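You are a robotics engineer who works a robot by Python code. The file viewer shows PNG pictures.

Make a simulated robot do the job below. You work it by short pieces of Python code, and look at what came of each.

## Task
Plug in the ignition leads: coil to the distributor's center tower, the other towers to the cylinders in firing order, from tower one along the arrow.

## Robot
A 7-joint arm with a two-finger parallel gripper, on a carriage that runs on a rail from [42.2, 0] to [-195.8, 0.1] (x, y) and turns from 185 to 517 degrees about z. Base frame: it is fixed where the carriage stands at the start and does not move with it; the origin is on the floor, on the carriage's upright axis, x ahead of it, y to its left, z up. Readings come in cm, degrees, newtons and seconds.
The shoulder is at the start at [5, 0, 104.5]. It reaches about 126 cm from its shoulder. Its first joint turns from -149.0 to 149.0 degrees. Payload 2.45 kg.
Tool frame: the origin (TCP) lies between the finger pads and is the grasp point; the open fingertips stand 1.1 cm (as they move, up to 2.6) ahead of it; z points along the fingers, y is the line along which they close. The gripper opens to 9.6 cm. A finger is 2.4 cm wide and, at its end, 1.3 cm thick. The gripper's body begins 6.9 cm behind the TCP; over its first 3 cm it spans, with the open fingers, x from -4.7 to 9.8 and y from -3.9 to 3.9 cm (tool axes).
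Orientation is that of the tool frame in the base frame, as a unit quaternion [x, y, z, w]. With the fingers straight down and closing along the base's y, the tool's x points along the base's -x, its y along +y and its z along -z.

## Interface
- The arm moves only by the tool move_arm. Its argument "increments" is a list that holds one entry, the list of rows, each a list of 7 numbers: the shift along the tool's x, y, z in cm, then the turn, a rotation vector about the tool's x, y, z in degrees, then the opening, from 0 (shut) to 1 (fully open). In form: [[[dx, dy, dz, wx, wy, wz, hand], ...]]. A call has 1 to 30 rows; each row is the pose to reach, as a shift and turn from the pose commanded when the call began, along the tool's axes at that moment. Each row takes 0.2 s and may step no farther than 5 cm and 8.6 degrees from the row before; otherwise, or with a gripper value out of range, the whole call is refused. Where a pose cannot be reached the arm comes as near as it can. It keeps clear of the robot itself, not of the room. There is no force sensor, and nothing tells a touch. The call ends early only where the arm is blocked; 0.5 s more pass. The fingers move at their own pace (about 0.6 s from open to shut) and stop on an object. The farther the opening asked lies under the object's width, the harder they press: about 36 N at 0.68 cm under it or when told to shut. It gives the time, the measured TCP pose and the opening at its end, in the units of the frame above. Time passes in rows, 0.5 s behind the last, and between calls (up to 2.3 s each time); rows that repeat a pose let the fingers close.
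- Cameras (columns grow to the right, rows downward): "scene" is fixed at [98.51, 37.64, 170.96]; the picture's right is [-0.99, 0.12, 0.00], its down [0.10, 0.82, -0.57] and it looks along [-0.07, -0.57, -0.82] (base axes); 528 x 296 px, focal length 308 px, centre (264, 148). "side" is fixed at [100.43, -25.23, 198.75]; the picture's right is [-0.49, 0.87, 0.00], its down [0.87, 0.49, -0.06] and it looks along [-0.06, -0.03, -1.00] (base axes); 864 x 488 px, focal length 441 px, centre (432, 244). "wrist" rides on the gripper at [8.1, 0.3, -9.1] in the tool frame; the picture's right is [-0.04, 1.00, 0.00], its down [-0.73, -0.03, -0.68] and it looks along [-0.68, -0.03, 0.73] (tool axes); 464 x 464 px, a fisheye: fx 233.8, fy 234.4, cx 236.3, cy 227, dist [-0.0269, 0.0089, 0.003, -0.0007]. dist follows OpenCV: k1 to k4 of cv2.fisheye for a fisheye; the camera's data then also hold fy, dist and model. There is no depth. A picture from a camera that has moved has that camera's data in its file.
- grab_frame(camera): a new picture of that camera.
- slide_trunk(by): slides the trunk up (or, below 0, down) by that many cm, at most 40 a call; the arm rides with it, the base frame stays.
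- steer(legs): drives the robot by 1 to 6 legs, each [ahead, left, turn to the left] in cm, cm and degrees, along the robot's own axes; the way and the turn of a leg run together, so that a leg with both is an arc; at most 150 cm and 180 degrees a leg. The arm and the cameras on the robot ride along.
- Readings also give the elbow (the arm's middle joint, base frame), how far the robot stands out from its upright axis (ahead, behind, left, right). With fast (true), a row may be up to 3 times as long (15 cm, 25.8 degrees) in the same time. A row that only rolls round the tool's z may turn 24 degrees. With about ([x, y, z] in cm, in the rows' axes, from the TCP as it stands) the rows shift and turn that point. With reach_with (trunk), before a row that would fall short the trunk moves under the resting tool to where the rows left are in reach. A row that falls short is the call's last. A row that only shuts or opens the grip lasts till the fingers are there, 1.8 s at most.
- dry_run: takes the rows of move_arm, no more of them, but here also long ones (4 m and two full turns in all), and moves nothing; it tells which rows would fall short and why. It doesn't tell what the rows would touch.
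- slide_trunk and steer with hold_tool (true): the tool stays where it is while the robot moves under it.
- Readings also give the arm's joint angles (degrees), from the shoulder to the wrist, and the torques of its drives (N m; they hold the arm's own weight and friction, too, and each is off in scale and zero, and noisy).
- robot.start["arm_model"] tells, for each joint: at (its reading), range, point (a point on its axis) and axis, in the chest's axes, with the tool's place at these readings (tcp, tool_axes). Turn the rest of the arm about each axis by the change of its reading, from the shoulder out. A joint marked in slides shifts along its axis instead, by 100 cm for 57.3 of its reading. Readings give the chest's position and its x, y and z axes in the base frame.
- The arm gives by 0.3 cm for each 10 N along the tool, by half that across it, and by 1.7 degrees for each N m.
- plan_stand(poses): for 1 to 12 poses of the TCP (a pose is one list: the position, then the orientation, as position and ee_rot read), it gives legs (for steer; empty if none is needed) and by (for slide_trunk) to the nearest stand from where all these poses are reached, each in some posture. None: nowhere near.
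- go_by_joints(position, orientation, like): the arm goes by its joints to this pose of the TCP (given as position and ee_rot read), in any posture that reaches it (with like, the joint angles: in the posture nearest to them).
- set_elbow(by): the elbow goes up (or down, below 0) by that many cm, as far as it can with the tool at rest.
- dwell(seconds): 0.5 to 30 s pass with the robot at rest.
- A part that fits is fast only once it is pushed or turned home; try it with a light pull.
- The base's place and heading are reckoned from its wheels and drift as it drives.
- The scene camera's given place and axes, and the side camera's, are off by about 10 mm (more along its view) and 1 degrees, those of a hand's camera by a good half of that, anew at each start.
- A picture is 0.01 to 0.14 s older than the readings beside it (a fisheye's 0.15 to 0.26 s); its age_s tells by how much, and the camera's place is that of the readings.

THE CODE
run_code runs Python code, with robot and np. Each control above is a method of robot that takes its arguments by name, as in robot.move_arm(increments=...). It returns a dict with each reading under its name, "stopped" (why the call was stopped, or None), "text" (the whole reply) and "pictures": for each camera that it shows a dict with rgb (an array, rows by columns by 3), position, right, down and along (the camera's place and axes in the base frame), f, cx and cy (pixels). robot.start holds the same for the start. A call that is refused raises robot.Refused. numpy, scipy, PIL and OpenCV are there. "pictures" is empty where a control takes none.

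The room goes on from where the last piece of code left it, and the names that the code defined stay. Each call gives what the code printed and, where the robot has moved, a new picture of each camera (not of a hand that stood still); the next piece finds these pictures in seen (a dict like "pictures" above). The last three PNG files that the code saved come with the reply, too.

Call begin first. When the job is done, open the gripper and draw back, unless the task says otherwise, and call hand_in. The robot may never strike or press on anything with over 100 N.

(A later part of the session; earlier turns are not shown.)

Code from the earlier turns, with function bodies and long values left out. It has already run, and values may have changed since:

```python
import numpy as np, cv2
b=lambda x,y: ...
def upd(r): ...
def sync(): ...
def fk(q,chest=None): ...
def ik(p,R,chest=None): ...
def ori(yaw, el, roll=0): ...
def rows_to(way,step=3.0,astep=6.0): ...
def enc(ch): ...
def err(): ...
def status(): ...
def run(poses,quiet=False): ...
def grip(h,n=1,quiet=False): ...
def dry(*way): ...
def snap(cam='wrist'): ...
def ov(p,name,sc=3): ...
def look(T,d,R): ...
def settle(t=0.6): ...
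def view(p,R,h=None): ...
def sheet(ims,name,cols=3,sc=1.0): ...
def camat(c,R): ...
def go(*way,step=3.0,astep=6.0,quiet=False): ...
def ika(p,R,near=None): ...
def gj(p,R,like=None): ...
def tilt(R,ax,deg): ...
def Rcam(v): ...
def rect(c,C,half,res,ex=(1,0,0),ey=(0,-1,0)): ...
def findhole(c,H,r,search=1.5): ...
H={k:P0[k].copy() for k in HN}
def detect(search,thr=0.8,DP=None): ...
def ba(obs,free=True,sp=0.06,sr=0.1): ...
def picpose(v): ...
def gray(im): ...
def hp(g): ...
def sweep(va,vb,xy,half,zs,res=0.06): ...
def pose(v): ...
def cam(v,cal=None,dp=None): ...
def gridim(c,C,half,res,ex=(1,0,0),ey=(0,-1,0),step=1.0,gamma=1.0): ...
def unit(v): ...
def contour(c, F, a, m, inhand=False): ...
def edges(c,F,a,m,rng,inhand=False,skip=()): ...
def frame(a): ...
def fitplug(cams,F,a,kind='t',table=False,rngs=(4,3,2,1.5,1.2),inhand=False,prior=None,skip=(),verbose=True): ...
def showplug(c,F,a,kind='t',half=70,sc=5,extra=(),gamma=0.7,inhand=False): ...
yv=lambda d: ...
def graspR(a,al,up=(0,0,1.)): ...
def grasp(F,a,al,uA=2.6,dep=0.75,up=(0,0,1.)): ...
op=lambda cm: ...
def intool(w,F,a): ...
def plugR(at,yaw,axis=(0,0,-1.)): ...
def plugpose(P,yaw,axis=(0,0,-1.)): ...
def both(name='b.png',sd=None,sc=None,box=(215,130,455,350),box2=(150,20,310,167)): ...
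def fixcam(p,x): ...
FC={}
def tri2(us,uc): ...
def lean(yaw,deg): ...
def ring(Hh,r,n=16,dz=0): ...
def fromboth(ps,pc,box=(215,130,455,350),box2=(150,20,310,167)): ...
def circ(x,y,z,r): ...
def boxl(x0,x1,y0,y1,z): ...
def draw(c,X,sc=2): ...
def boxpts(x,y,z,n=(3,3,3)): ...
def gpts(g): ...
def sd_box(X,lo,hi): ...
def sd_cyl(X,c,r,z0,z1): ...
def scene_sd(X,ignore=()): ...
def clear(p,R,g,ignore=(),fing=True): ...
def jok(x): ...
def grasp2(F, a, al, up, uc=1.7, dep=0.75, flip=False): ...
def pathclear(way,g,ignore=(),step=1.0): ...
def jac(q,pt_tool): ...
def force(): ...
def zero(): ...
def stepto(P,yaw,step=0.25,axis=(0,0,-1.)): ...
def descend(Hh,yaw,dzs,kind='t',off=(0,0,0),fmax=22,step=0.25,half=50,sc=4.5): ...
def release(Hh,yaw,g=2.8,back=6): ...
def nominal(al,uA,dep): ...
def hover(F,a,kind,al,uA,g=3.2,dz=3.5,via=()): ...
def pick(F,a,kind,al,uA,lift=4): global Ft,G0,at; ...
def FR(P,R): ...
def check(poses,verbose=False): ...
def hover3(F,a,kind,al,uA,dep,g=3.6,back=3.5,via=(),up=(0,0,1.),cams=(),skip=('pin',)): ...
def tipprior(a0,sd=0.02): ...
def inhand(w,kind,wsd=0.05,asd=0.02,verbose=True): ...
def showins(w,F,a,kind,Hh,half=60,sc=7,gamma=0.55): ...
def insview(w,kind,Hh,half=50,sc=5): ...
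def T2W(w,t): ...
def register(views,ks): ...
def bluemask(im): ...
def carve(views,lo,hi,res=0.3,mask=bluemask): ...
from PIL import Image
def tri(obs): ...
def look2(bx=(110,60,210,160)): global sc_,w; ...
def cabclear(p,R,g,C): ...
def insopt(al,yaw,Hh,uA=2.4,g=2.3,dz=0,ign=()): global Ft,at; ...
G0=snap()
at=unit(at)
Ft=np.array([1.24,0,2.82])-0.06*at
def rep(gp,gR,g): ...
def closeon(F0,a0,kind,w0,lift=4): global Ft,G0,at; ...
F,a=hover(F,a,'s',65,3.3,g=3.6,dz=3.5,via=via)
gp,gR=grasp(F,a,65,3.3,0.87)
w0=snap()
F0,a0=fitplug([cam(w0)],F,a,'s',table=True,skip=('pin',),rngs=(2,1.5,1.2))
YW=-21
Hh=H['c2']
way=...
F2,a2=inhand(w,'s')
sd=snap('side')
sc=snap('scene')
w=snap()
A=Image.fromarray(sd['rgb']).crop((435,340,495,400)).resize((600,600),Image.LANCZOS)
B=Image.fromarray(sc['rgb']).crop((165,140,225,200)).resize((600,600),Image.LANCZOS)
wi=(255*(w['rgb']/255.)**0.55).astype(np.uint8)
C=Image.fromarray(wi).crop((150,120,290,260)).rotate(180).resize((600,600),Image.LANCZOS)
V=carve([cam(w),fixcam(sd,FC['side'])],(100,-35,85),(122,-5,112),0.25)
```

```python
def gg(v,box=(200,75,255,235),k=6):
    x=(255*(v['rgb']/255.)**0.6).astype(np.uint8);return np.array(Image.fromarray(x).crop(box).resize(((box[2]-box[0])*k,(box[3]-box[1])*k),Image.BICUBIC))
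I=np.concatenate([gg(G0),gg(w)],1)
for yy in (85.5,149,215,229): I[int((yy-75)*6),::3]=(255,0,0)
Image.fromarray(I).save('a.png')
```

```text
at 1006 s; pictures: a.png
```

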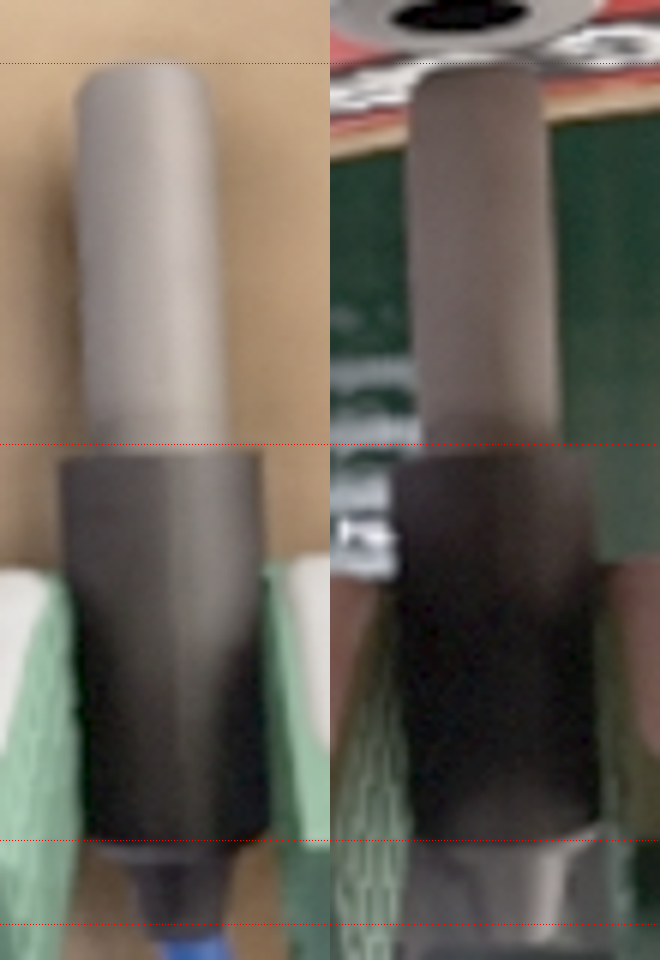

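```python
way=[plugpose(Hh+[-3,1,7.5],YW),FR(np.array([107,-3,108.]),ori(-40,50)),FR(np.array([103,3,114.]),ori(-70,80))]
print(pathclear(way,2.0),[ika(*w_[:2]).round() for w_ in way])
go(*way,step=1.0,astep=3);settle(2)
both('b.png',box=(260,220,600,440),box2=(130,20,290,270))
```

```text
((5.27, 'c1P', 0), 0, 25) [array([  0.,  86.,   2., -41., -29.,  46.]), array([ -7., 100.,   4., -29., -73.,  48.]), array([  -5.,  109.,    9.,  -10., -106.,   72.])]
p [103.54   1.69 117.59] err [0.01 0.15 0.1 ] [ 0.08 -0.26  0.22] gap 2.02 q [  -4.8  108.8    4.7    4.7   -9.9 -105.7   71.9] chest [ 38.48   0.06 118.69]
at 1015 s; pictures: scene, wrist, side, b.png
```

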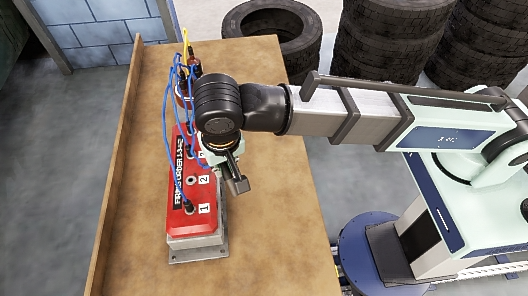

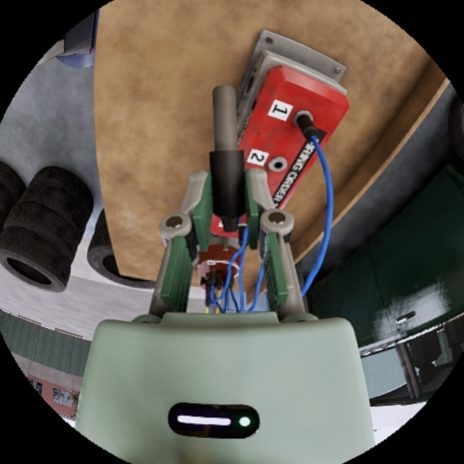

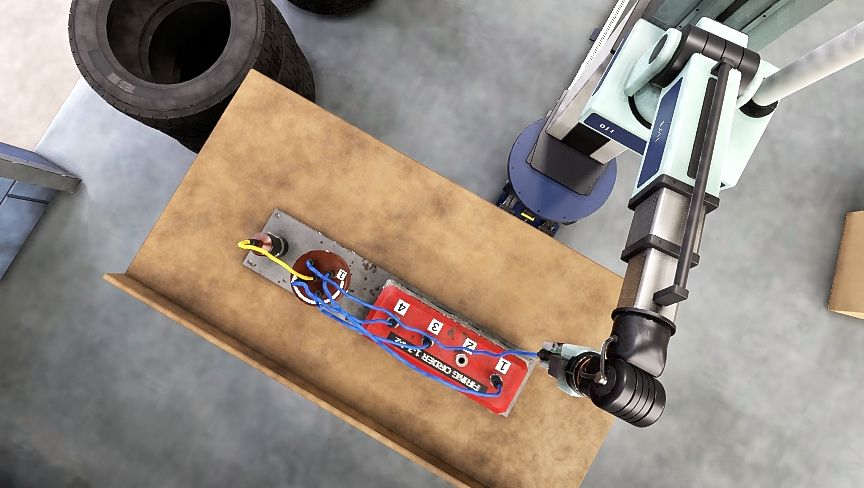

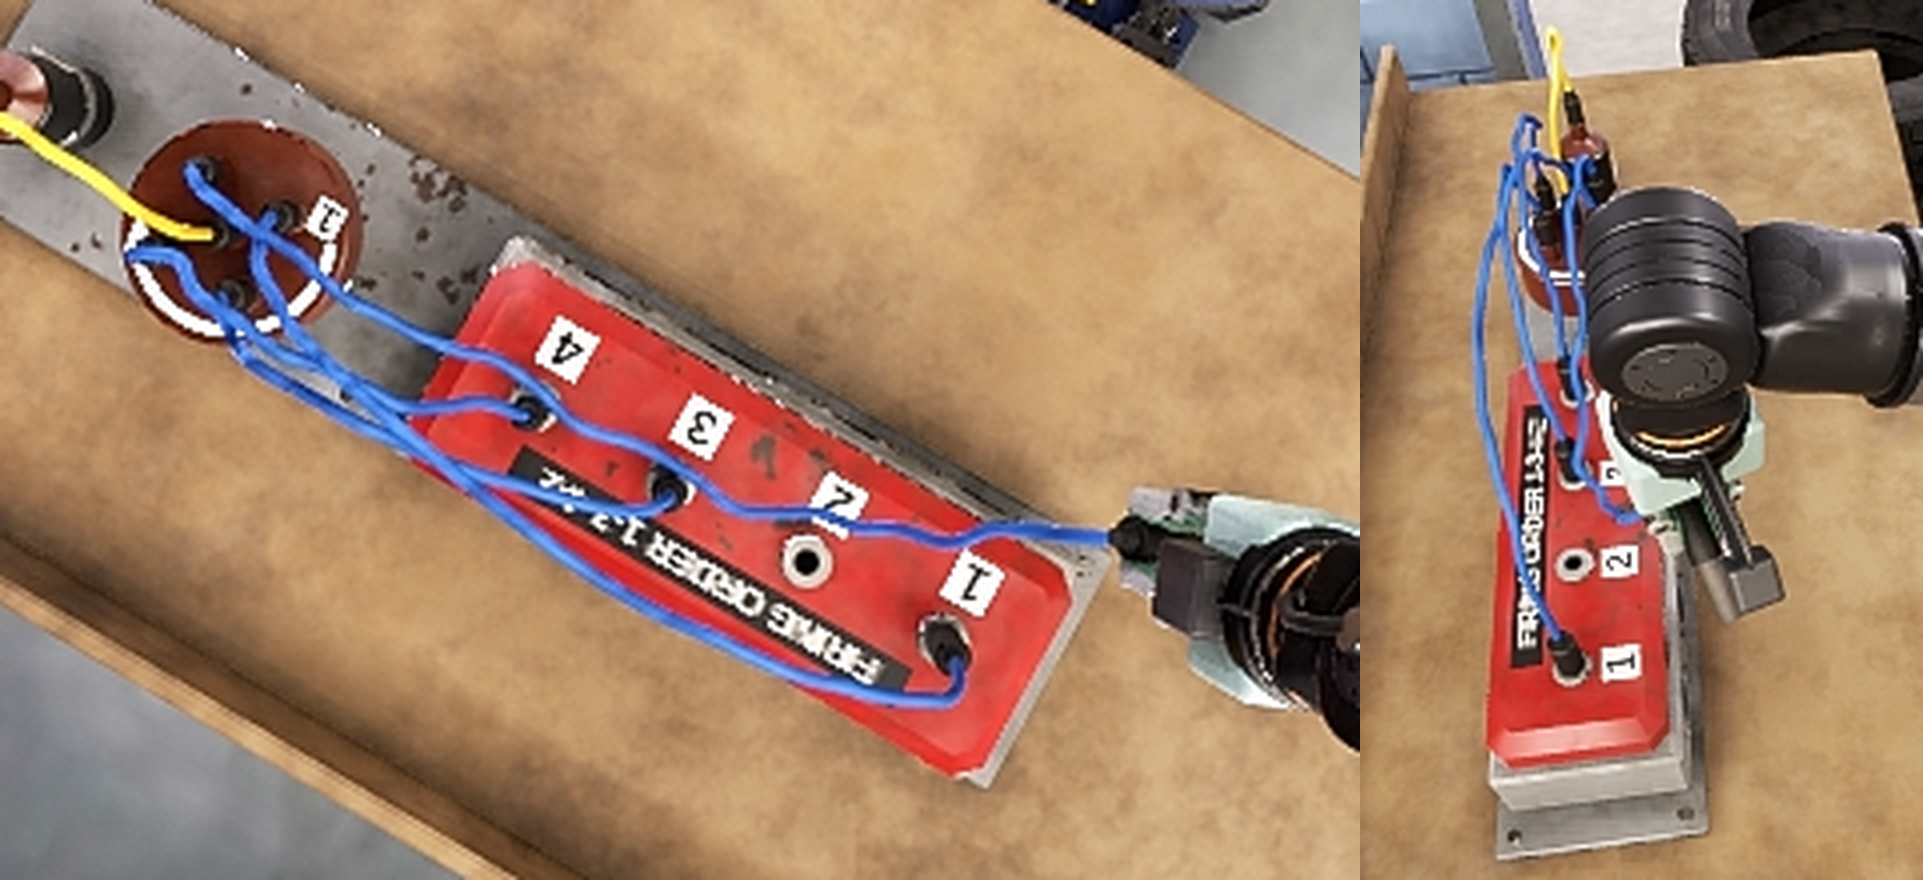

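```python
way=[FR(np.array([108,-2,109.]),ori(-42,50)),plugpose(Hh+[-2.5,1.5,8],YW),plugpose(Hh+[-0.5,0.3,5.6],YW),plugpose(Hh+[0,0,4.8],YW)]
print(pathclear(way,2.0),[ika(*w_[:2]).round() for w_ in way])
go(*way,step=1.0,astep=3);settle(2);w=snap();cam(w)
print('tip-H',T2W(w,Ft+4*at)-Hh)
sheet([showins(w,T2W(w,Ft),w['pose'][1]@at,'s',Hh,half=110,sc=4)],'a.png',1)
both('b.png',box=(260,220,560,440),box2=(130,20,290,270))
```

```text
((5.02, 'c1P', 1), 24, 25) [array([ -8., 101.,   5., -31., -75.,  51.]), array([ -0.,  87.,   2., -41., -30.,  46.]), array([  1.,  84.,   3., -42., -27.,  48.]), array([  2.,  83.,   3., -43., -26.,  48.])]
p [113.39  -8.49 103.54] err [-0.01 -0.11 -0.04] [ 0.01 -0.07  0.13] gap 2.02 q [  1.6  83.4   1.7   1.7 -42.8 -26.1  48.3] chest [ 38.47   0.07 118.69]
tip-H [ 0.05 -0.    0.71]
at 1024 s; pictures: scene, wrist, side, a.png, b.png
```

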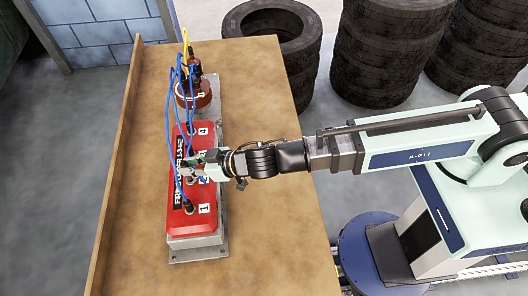

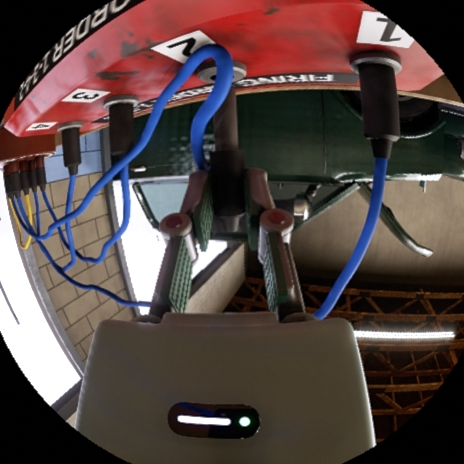

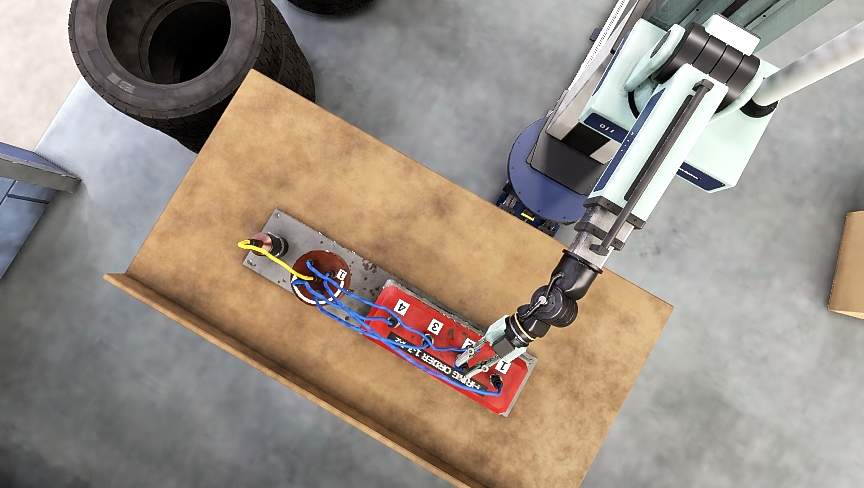

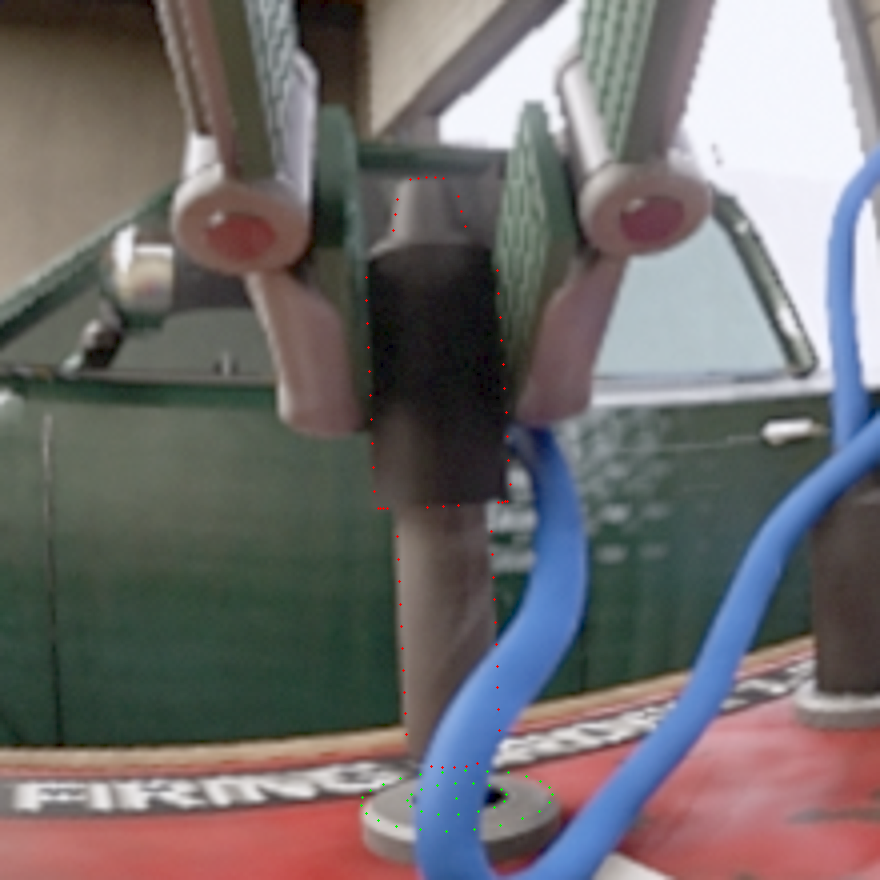

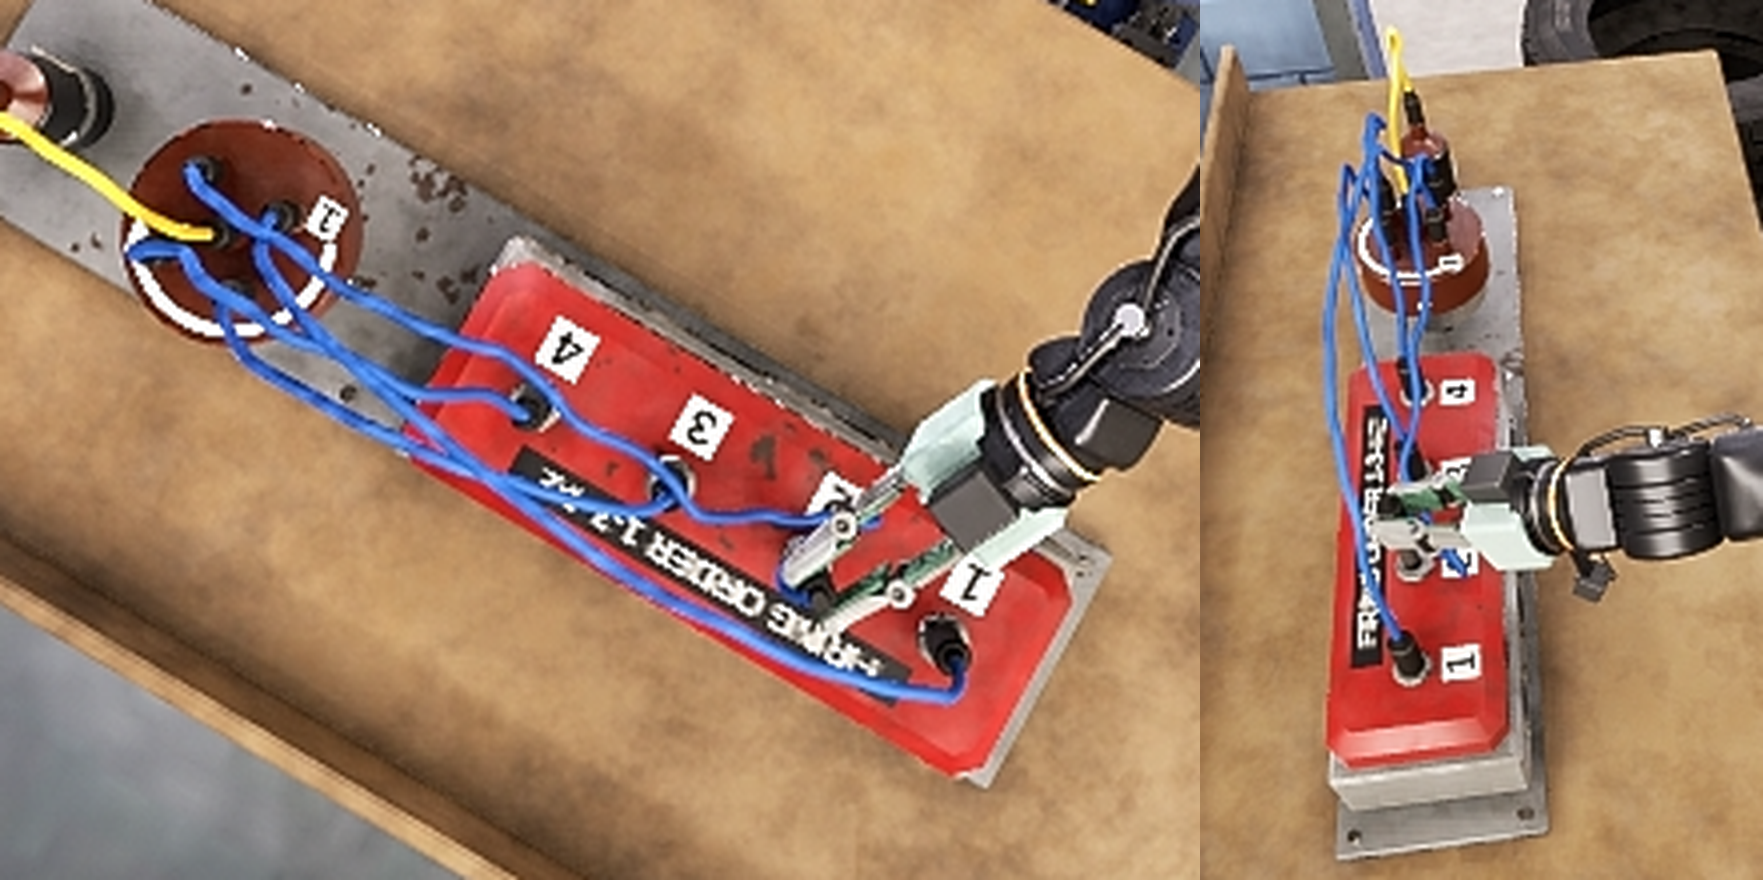

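```python
way=[plugpose(Hh+[-3,1,7],YW),FR(np.array([107,-4,104.]),ori(-35,48)),FR(np.array([98,-1,101.]),ori(-52,80)),FR(np.array([88,-1,91.]),ori(-61,112))]
print(pathclear(way,2.0),[ika(*w_[:2]).round() for w_ in way])
go(*way,step=1.0,astep=3);settle(2)
both('b.png',box=(260,200,600,440),box2=(130,20,330,270))
```

```text
((5.28, 'c1P', 0), 0, 36) [array([  0.,  86.,   2., -41., -29.,  47.]), array([ -5.,  96.,   3., -29., -64.,  45.]), array([ -1.,  98.,   4.,  -8., -92.,  52.]), array([ 12.,  84.,   3.,  17., -98.,  49.])]
p [89.65 -3.76 93.11] err [ 0.12  0.01 -0.03] [ 0.01 -0.2  -0.1 ] gap 2.02 q [ 12.3  83.8   1.6   1.6  16.6 -98.2  49.1] chest [ 38.49   0.06 118.69]
at 1035 s; pictures: scene, wrist, side, b.png
```

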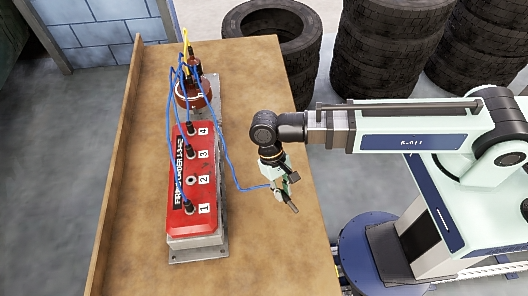

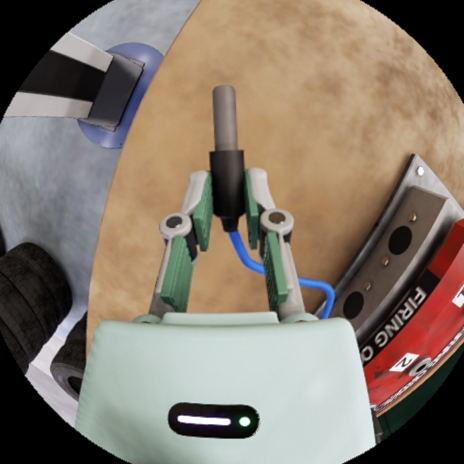

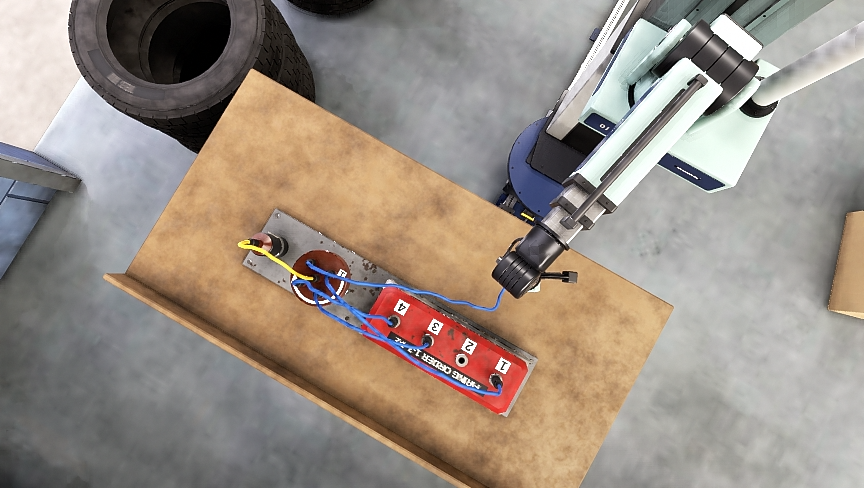

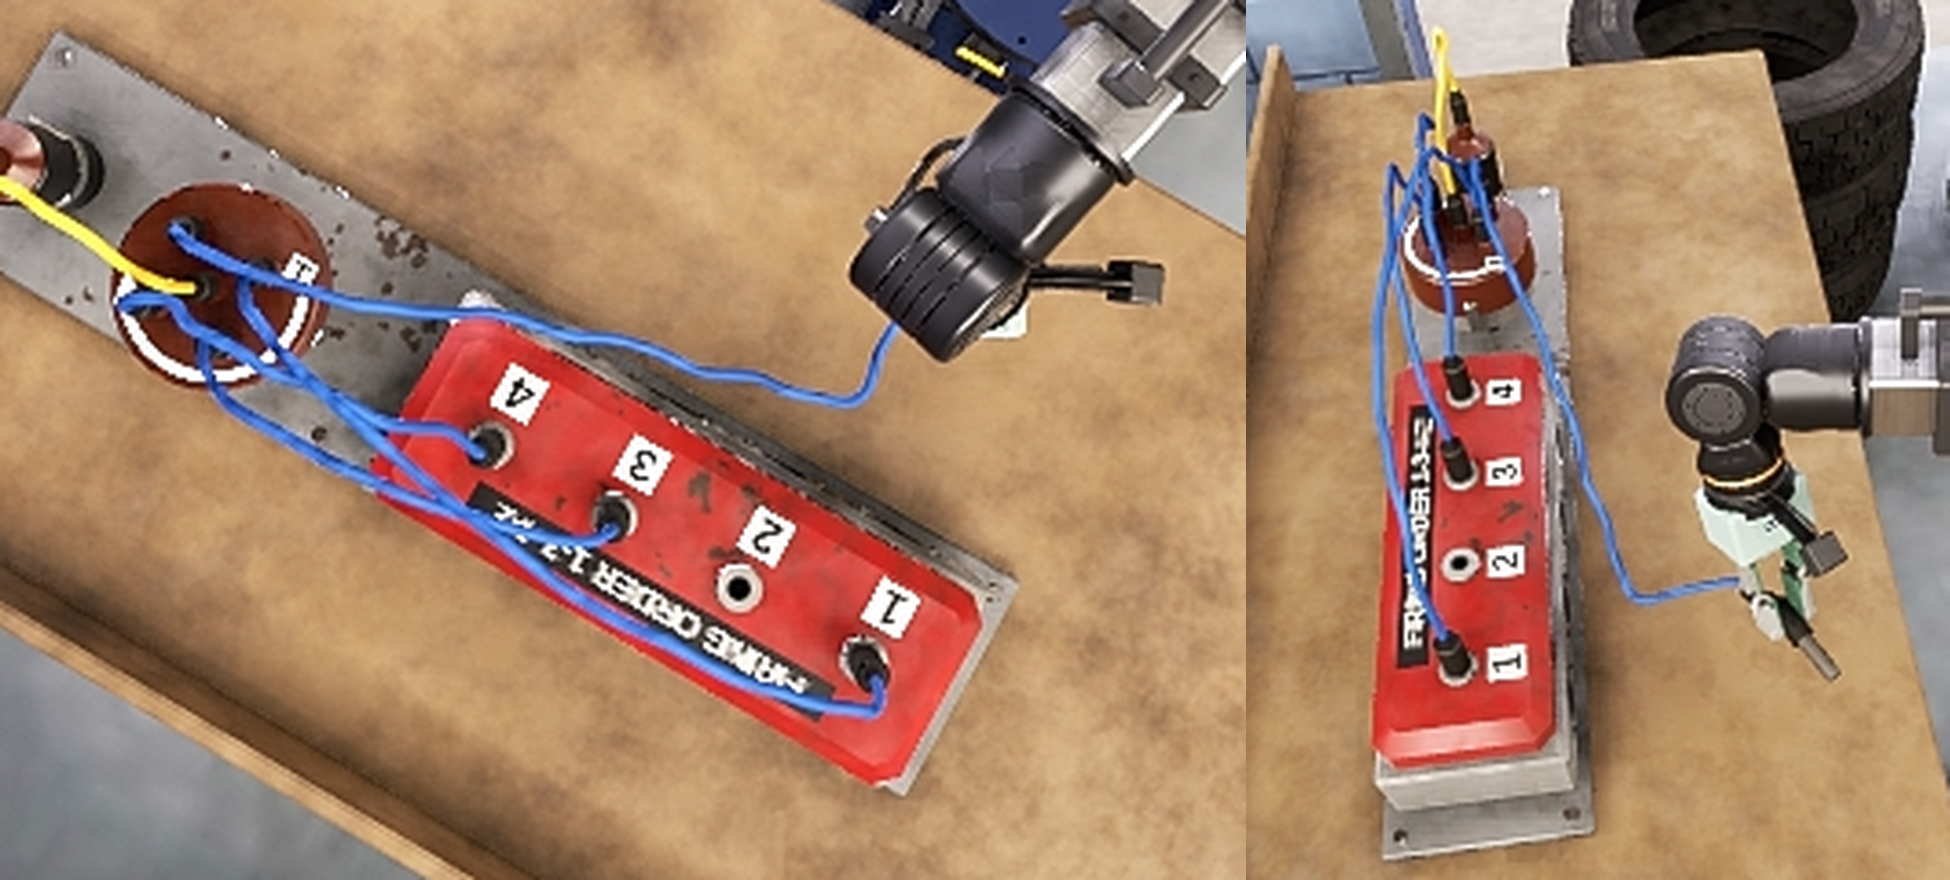

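```python
TDt=H['TD']+[0,0,4]
u_=unit(np.array([92,4.5,90])-TDt);yw=np.degrees(np.arctan2(u_[1],u_[0]))-180
R_=ori(yw,112);a_=R_@at
def atd(d): return FR(TDt+d*u_+5*a_,R_)
print(ika(*atd(56)),ika(*atd(60)))
go(atd(56),step=0.8,astep=3,quiet=True);settle();zero();ims=[]
for d in (58,59,59.8):
    go(atd(d),step=0.3,quiet=True);settle();f_=force();print(d,f_.round(1));ims.append(np.array(Image.fromarray(snap('side')['rgb']).crop((280,230,580,350)).resize((1200,480),Image.LANCZOS)))
    if np.linalg.norm(f_[:2])>4:break
Image.fromarray(np.concatenate(ims,0)).save('a.png')
```

```text
[  4.76  83.31   3.66  19.76 -93.05  63.69] [  0.74  82.19   2.83  20.38 -90.64  67.05]
58 [ 0.8 -0.5  1.1]
59 [ 1.  -0.8  0.7]
59.8 [ 0.8 -1.9  1.6]
at 1044 s; pictures: scene, wrist, side, a.png
```

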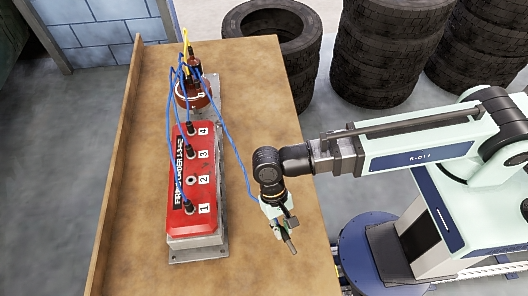

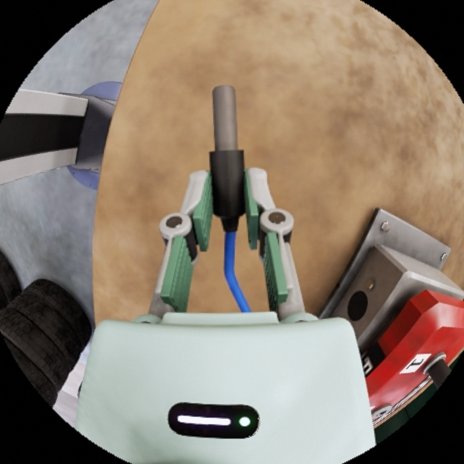

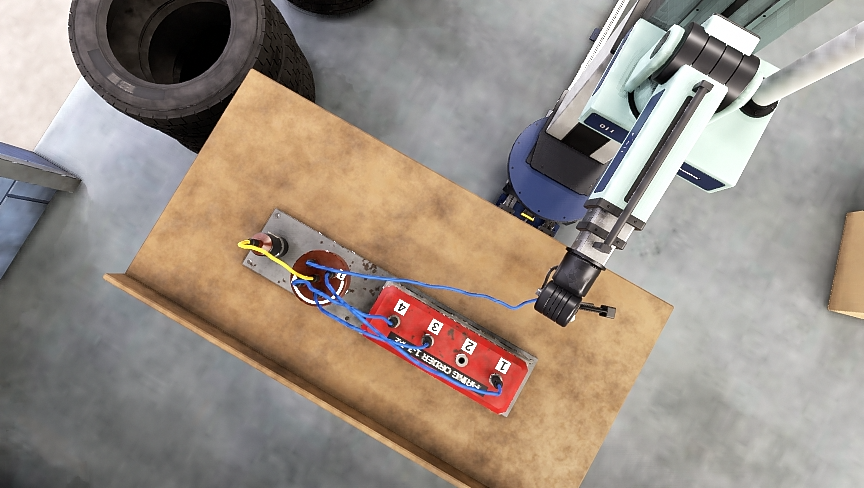

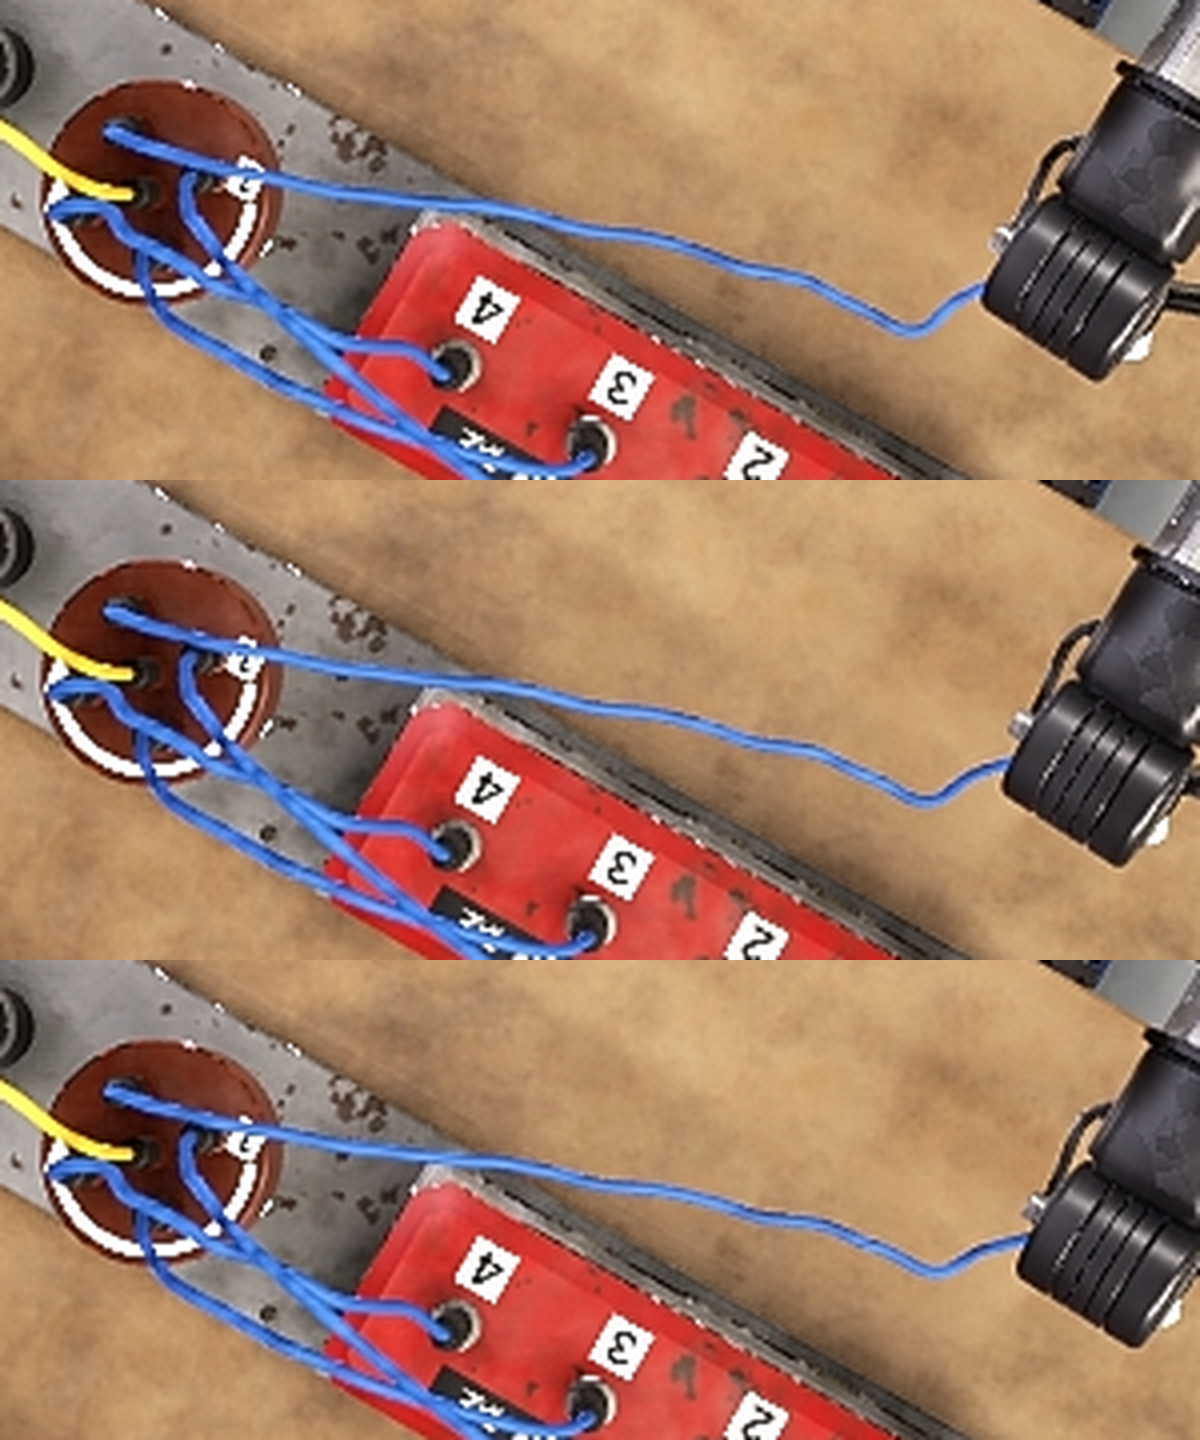

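```python
ims=[]
for d in (60.3,60.8,61.2):
    go(atd(d),step=0.2,quiet=True);settle();f_=force();print(d,f_.round(1));ims.append(np.array(Image.fromarray(snap('side')['rgb']).crop((280,230,580,350)).resize((1200,480),Image.LANCZOS)))
    if np.linalg.norm(f_[:2])>3.8:break
Image.fromarray(np.concatenate(ims,0)).save('a.png')
go(atd(59.5),step=0.4,quiet=True)
```

```text
60.3 [ 1.1 -2.1  1. ]
60.8 [ 1.7 -2.3  1.3]
61.2 [ 1.8 -3.   2. ]
at 1050 s; pictures: scene, wrist, side, a.png
```

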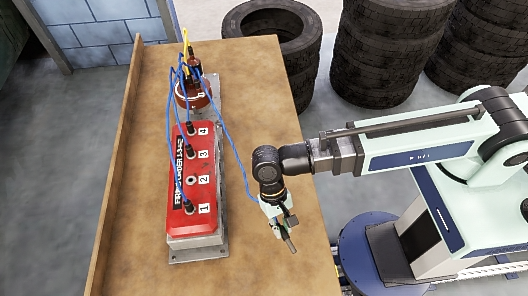

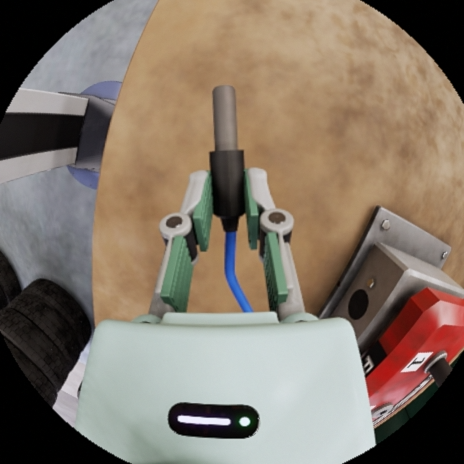

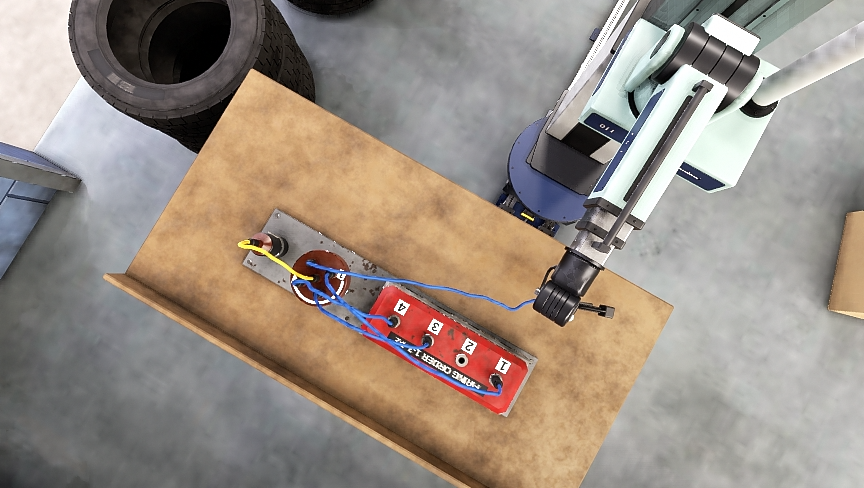

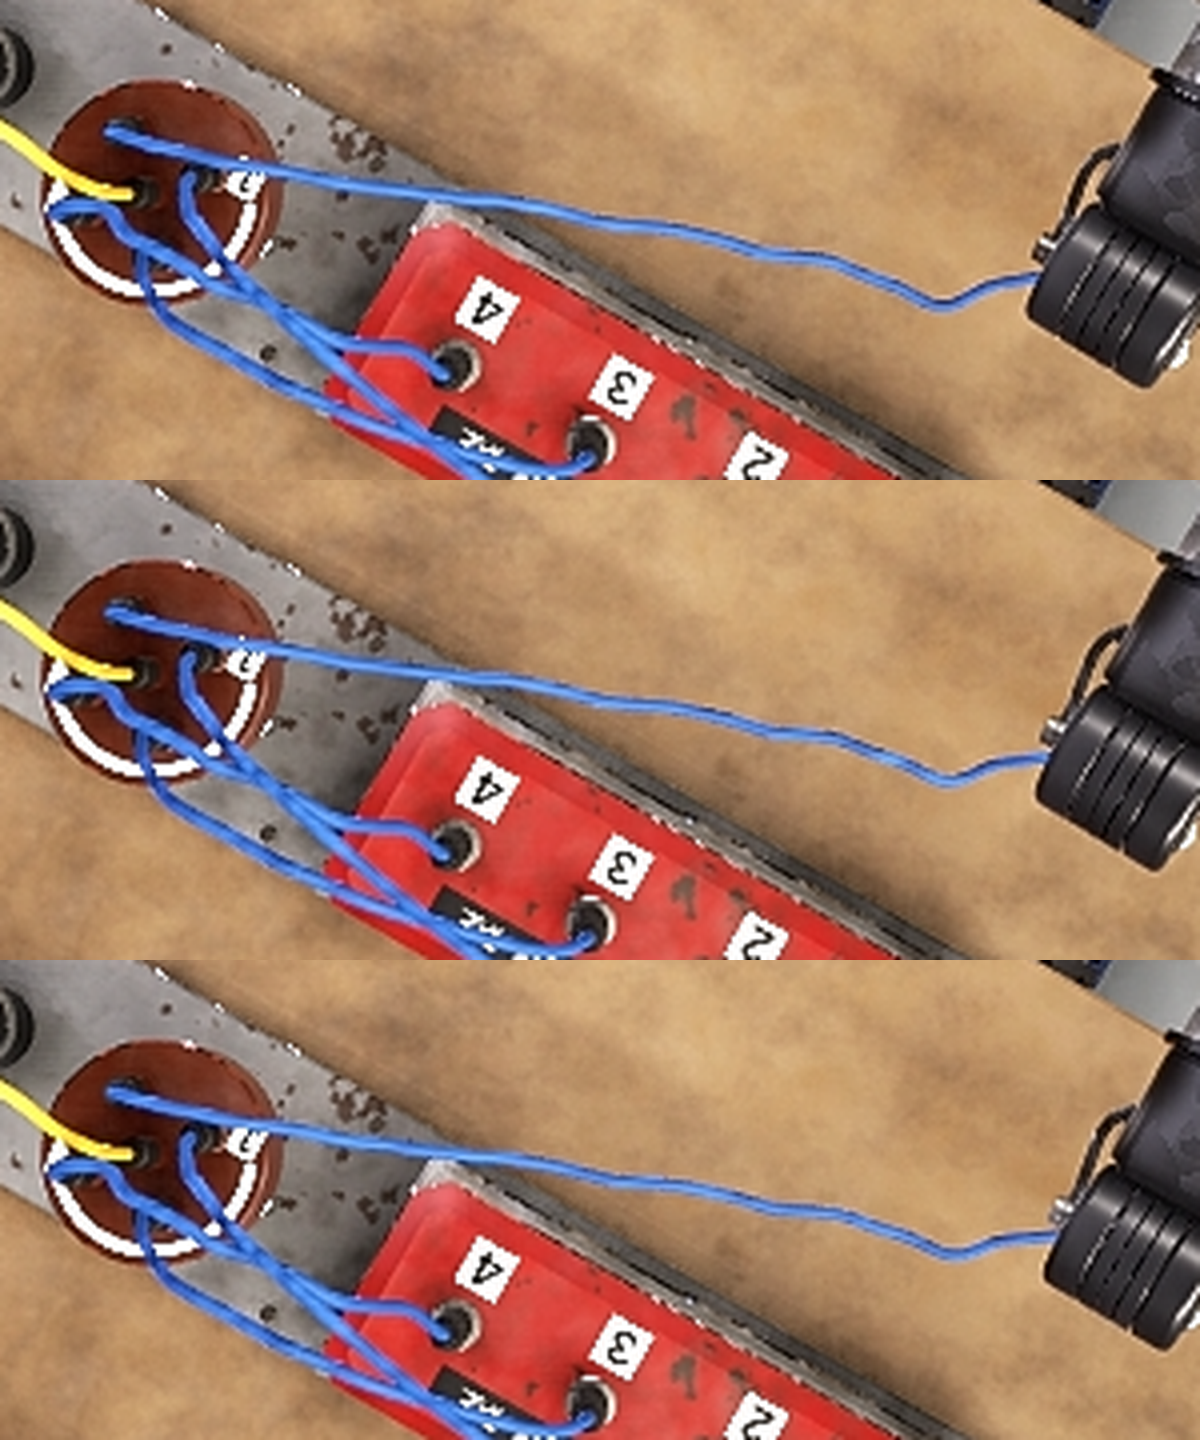

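```python
way=[FR(np.array([93,-6,91.]),ori(-62,108)),FR(np.array([98,-17,95.]),ori(-52,82)),FR(np.array([105,-20,101.]),ori(-35,50))]
print(pathclear(way,2.0),[ika(*w_[:2]).round() for w_ in way])
go(*way,step=1.0,astep=3);settle(1.5)
both('b.png',box=(260,200,600,440),box2=(130,20,330,270))
```

```text
((6.14, 'cover', 0), 30, 38) [array([ 15.,  85.,   6.,  13., -97.,  47.]), array([ 17.,  91.,   6.,  -5., -85.,  36.]), array([ 13.,  93.,   3., -17., -56.,  26.])]
p [104.7  -19.79 104.68] err [ 0.03 -0.02 -0.12] [-0.06  0.03 -0.2 ] gap 2.02 q [ 13.3  92.9   1.5   1.5 -16.8 -56.3  26.7] chest [ 38.48   0.06 118.69]
at 1061 s; pictures: scene, wrist, side, b.png
```

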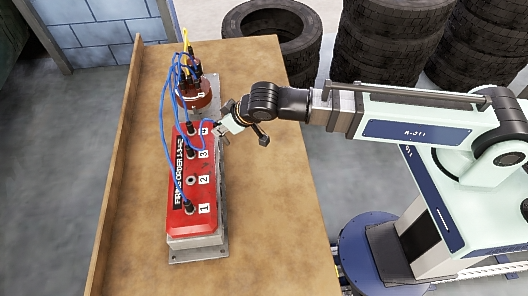

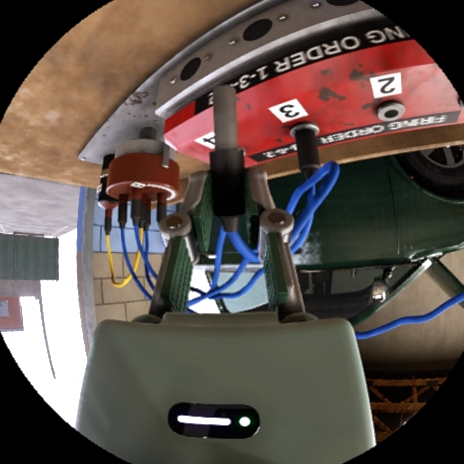

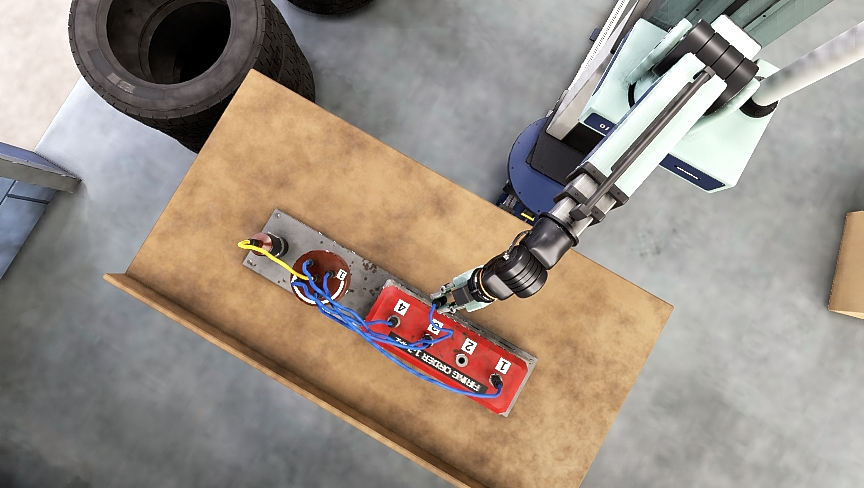

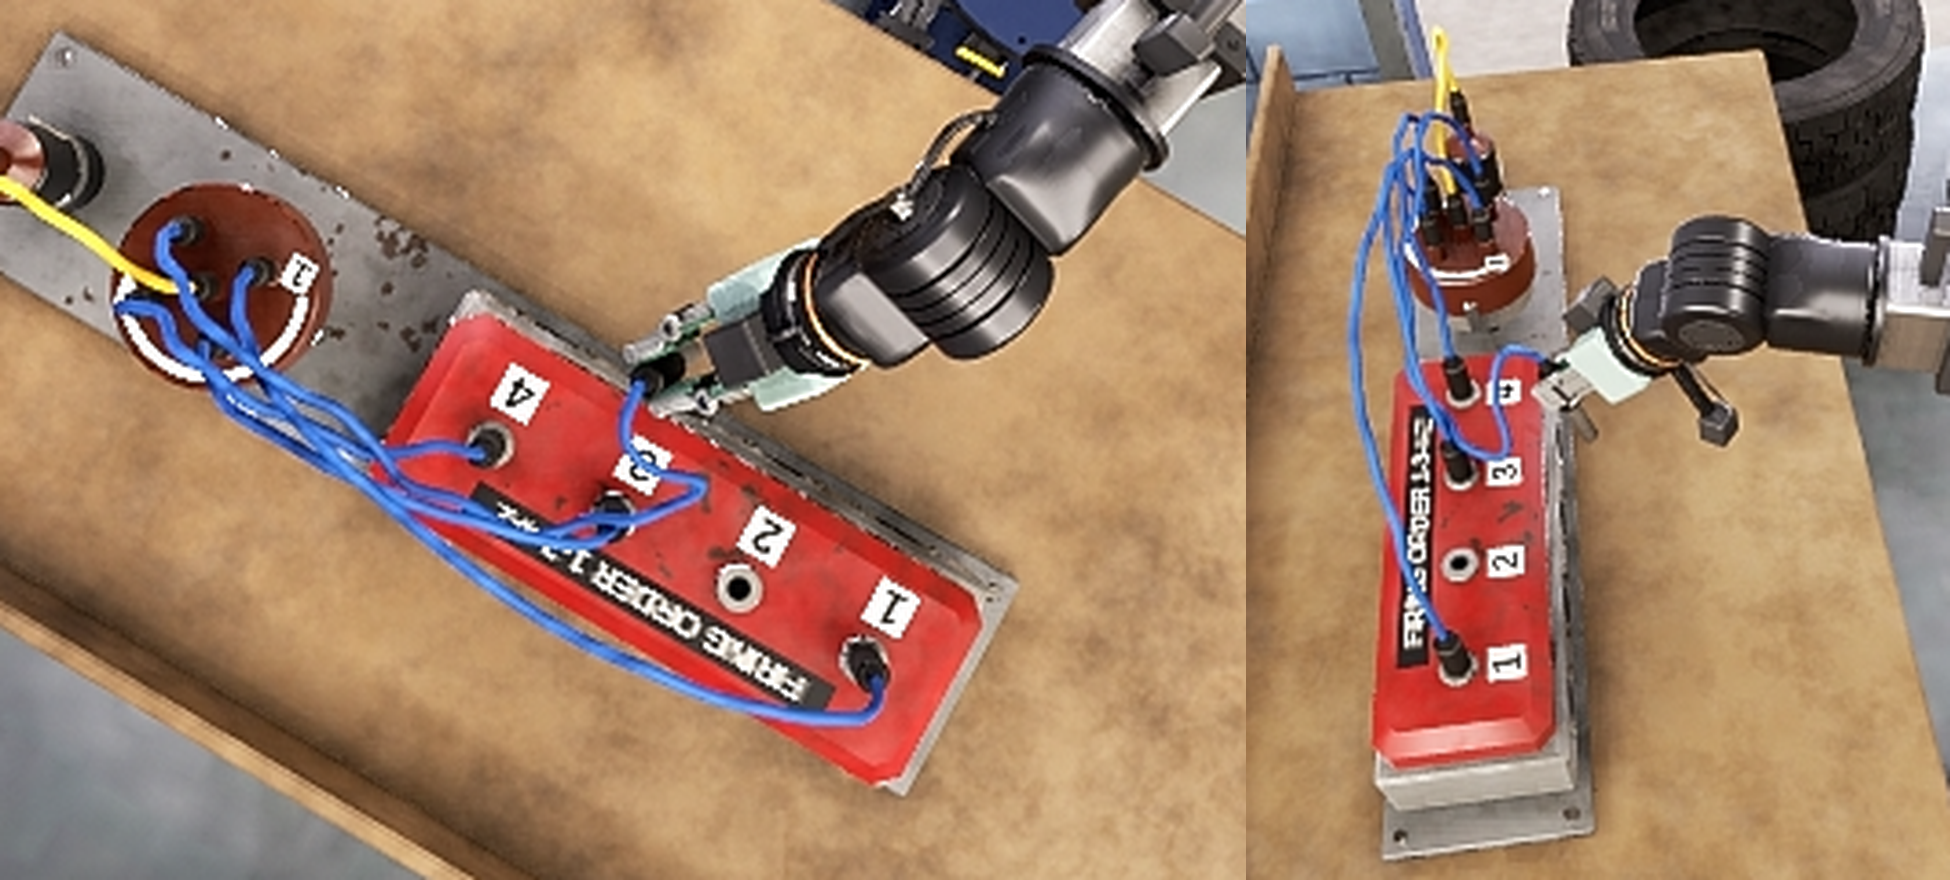

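```python
way=[FR(np.array([106,-10,102.5]),ori(-33,48)),FR(np.array([109,-5.5,103.]),ori(-28,42))]
print(pathclear(way,2.0),[ika(*w_[:2]).round() for w_ in way])
go(*way,step=0.9,astep=3);settle(1.5)
both('b.png',box=(260,200,600,440),box2=(130,20,330,270))
```

```text
((5.77, 'c1P', 0), 16, 17) [array([  2.,  94.,   2., -24., -59.,  37.]), array([ -3.,  93.,   3., -28., -53.,  40.])]
p [108.25  -4.96 106.59] err [ 0.07  0.11 -0.11] [0.22 0.04 0.22] gap 2.02 q [ -2.7  92.7   1.3   1.3 -28.3 -52.6  39.9] chest [ 38.49   0.06 118.69]
at 1066 s; pictures: scene, wrist, side, b.png
```

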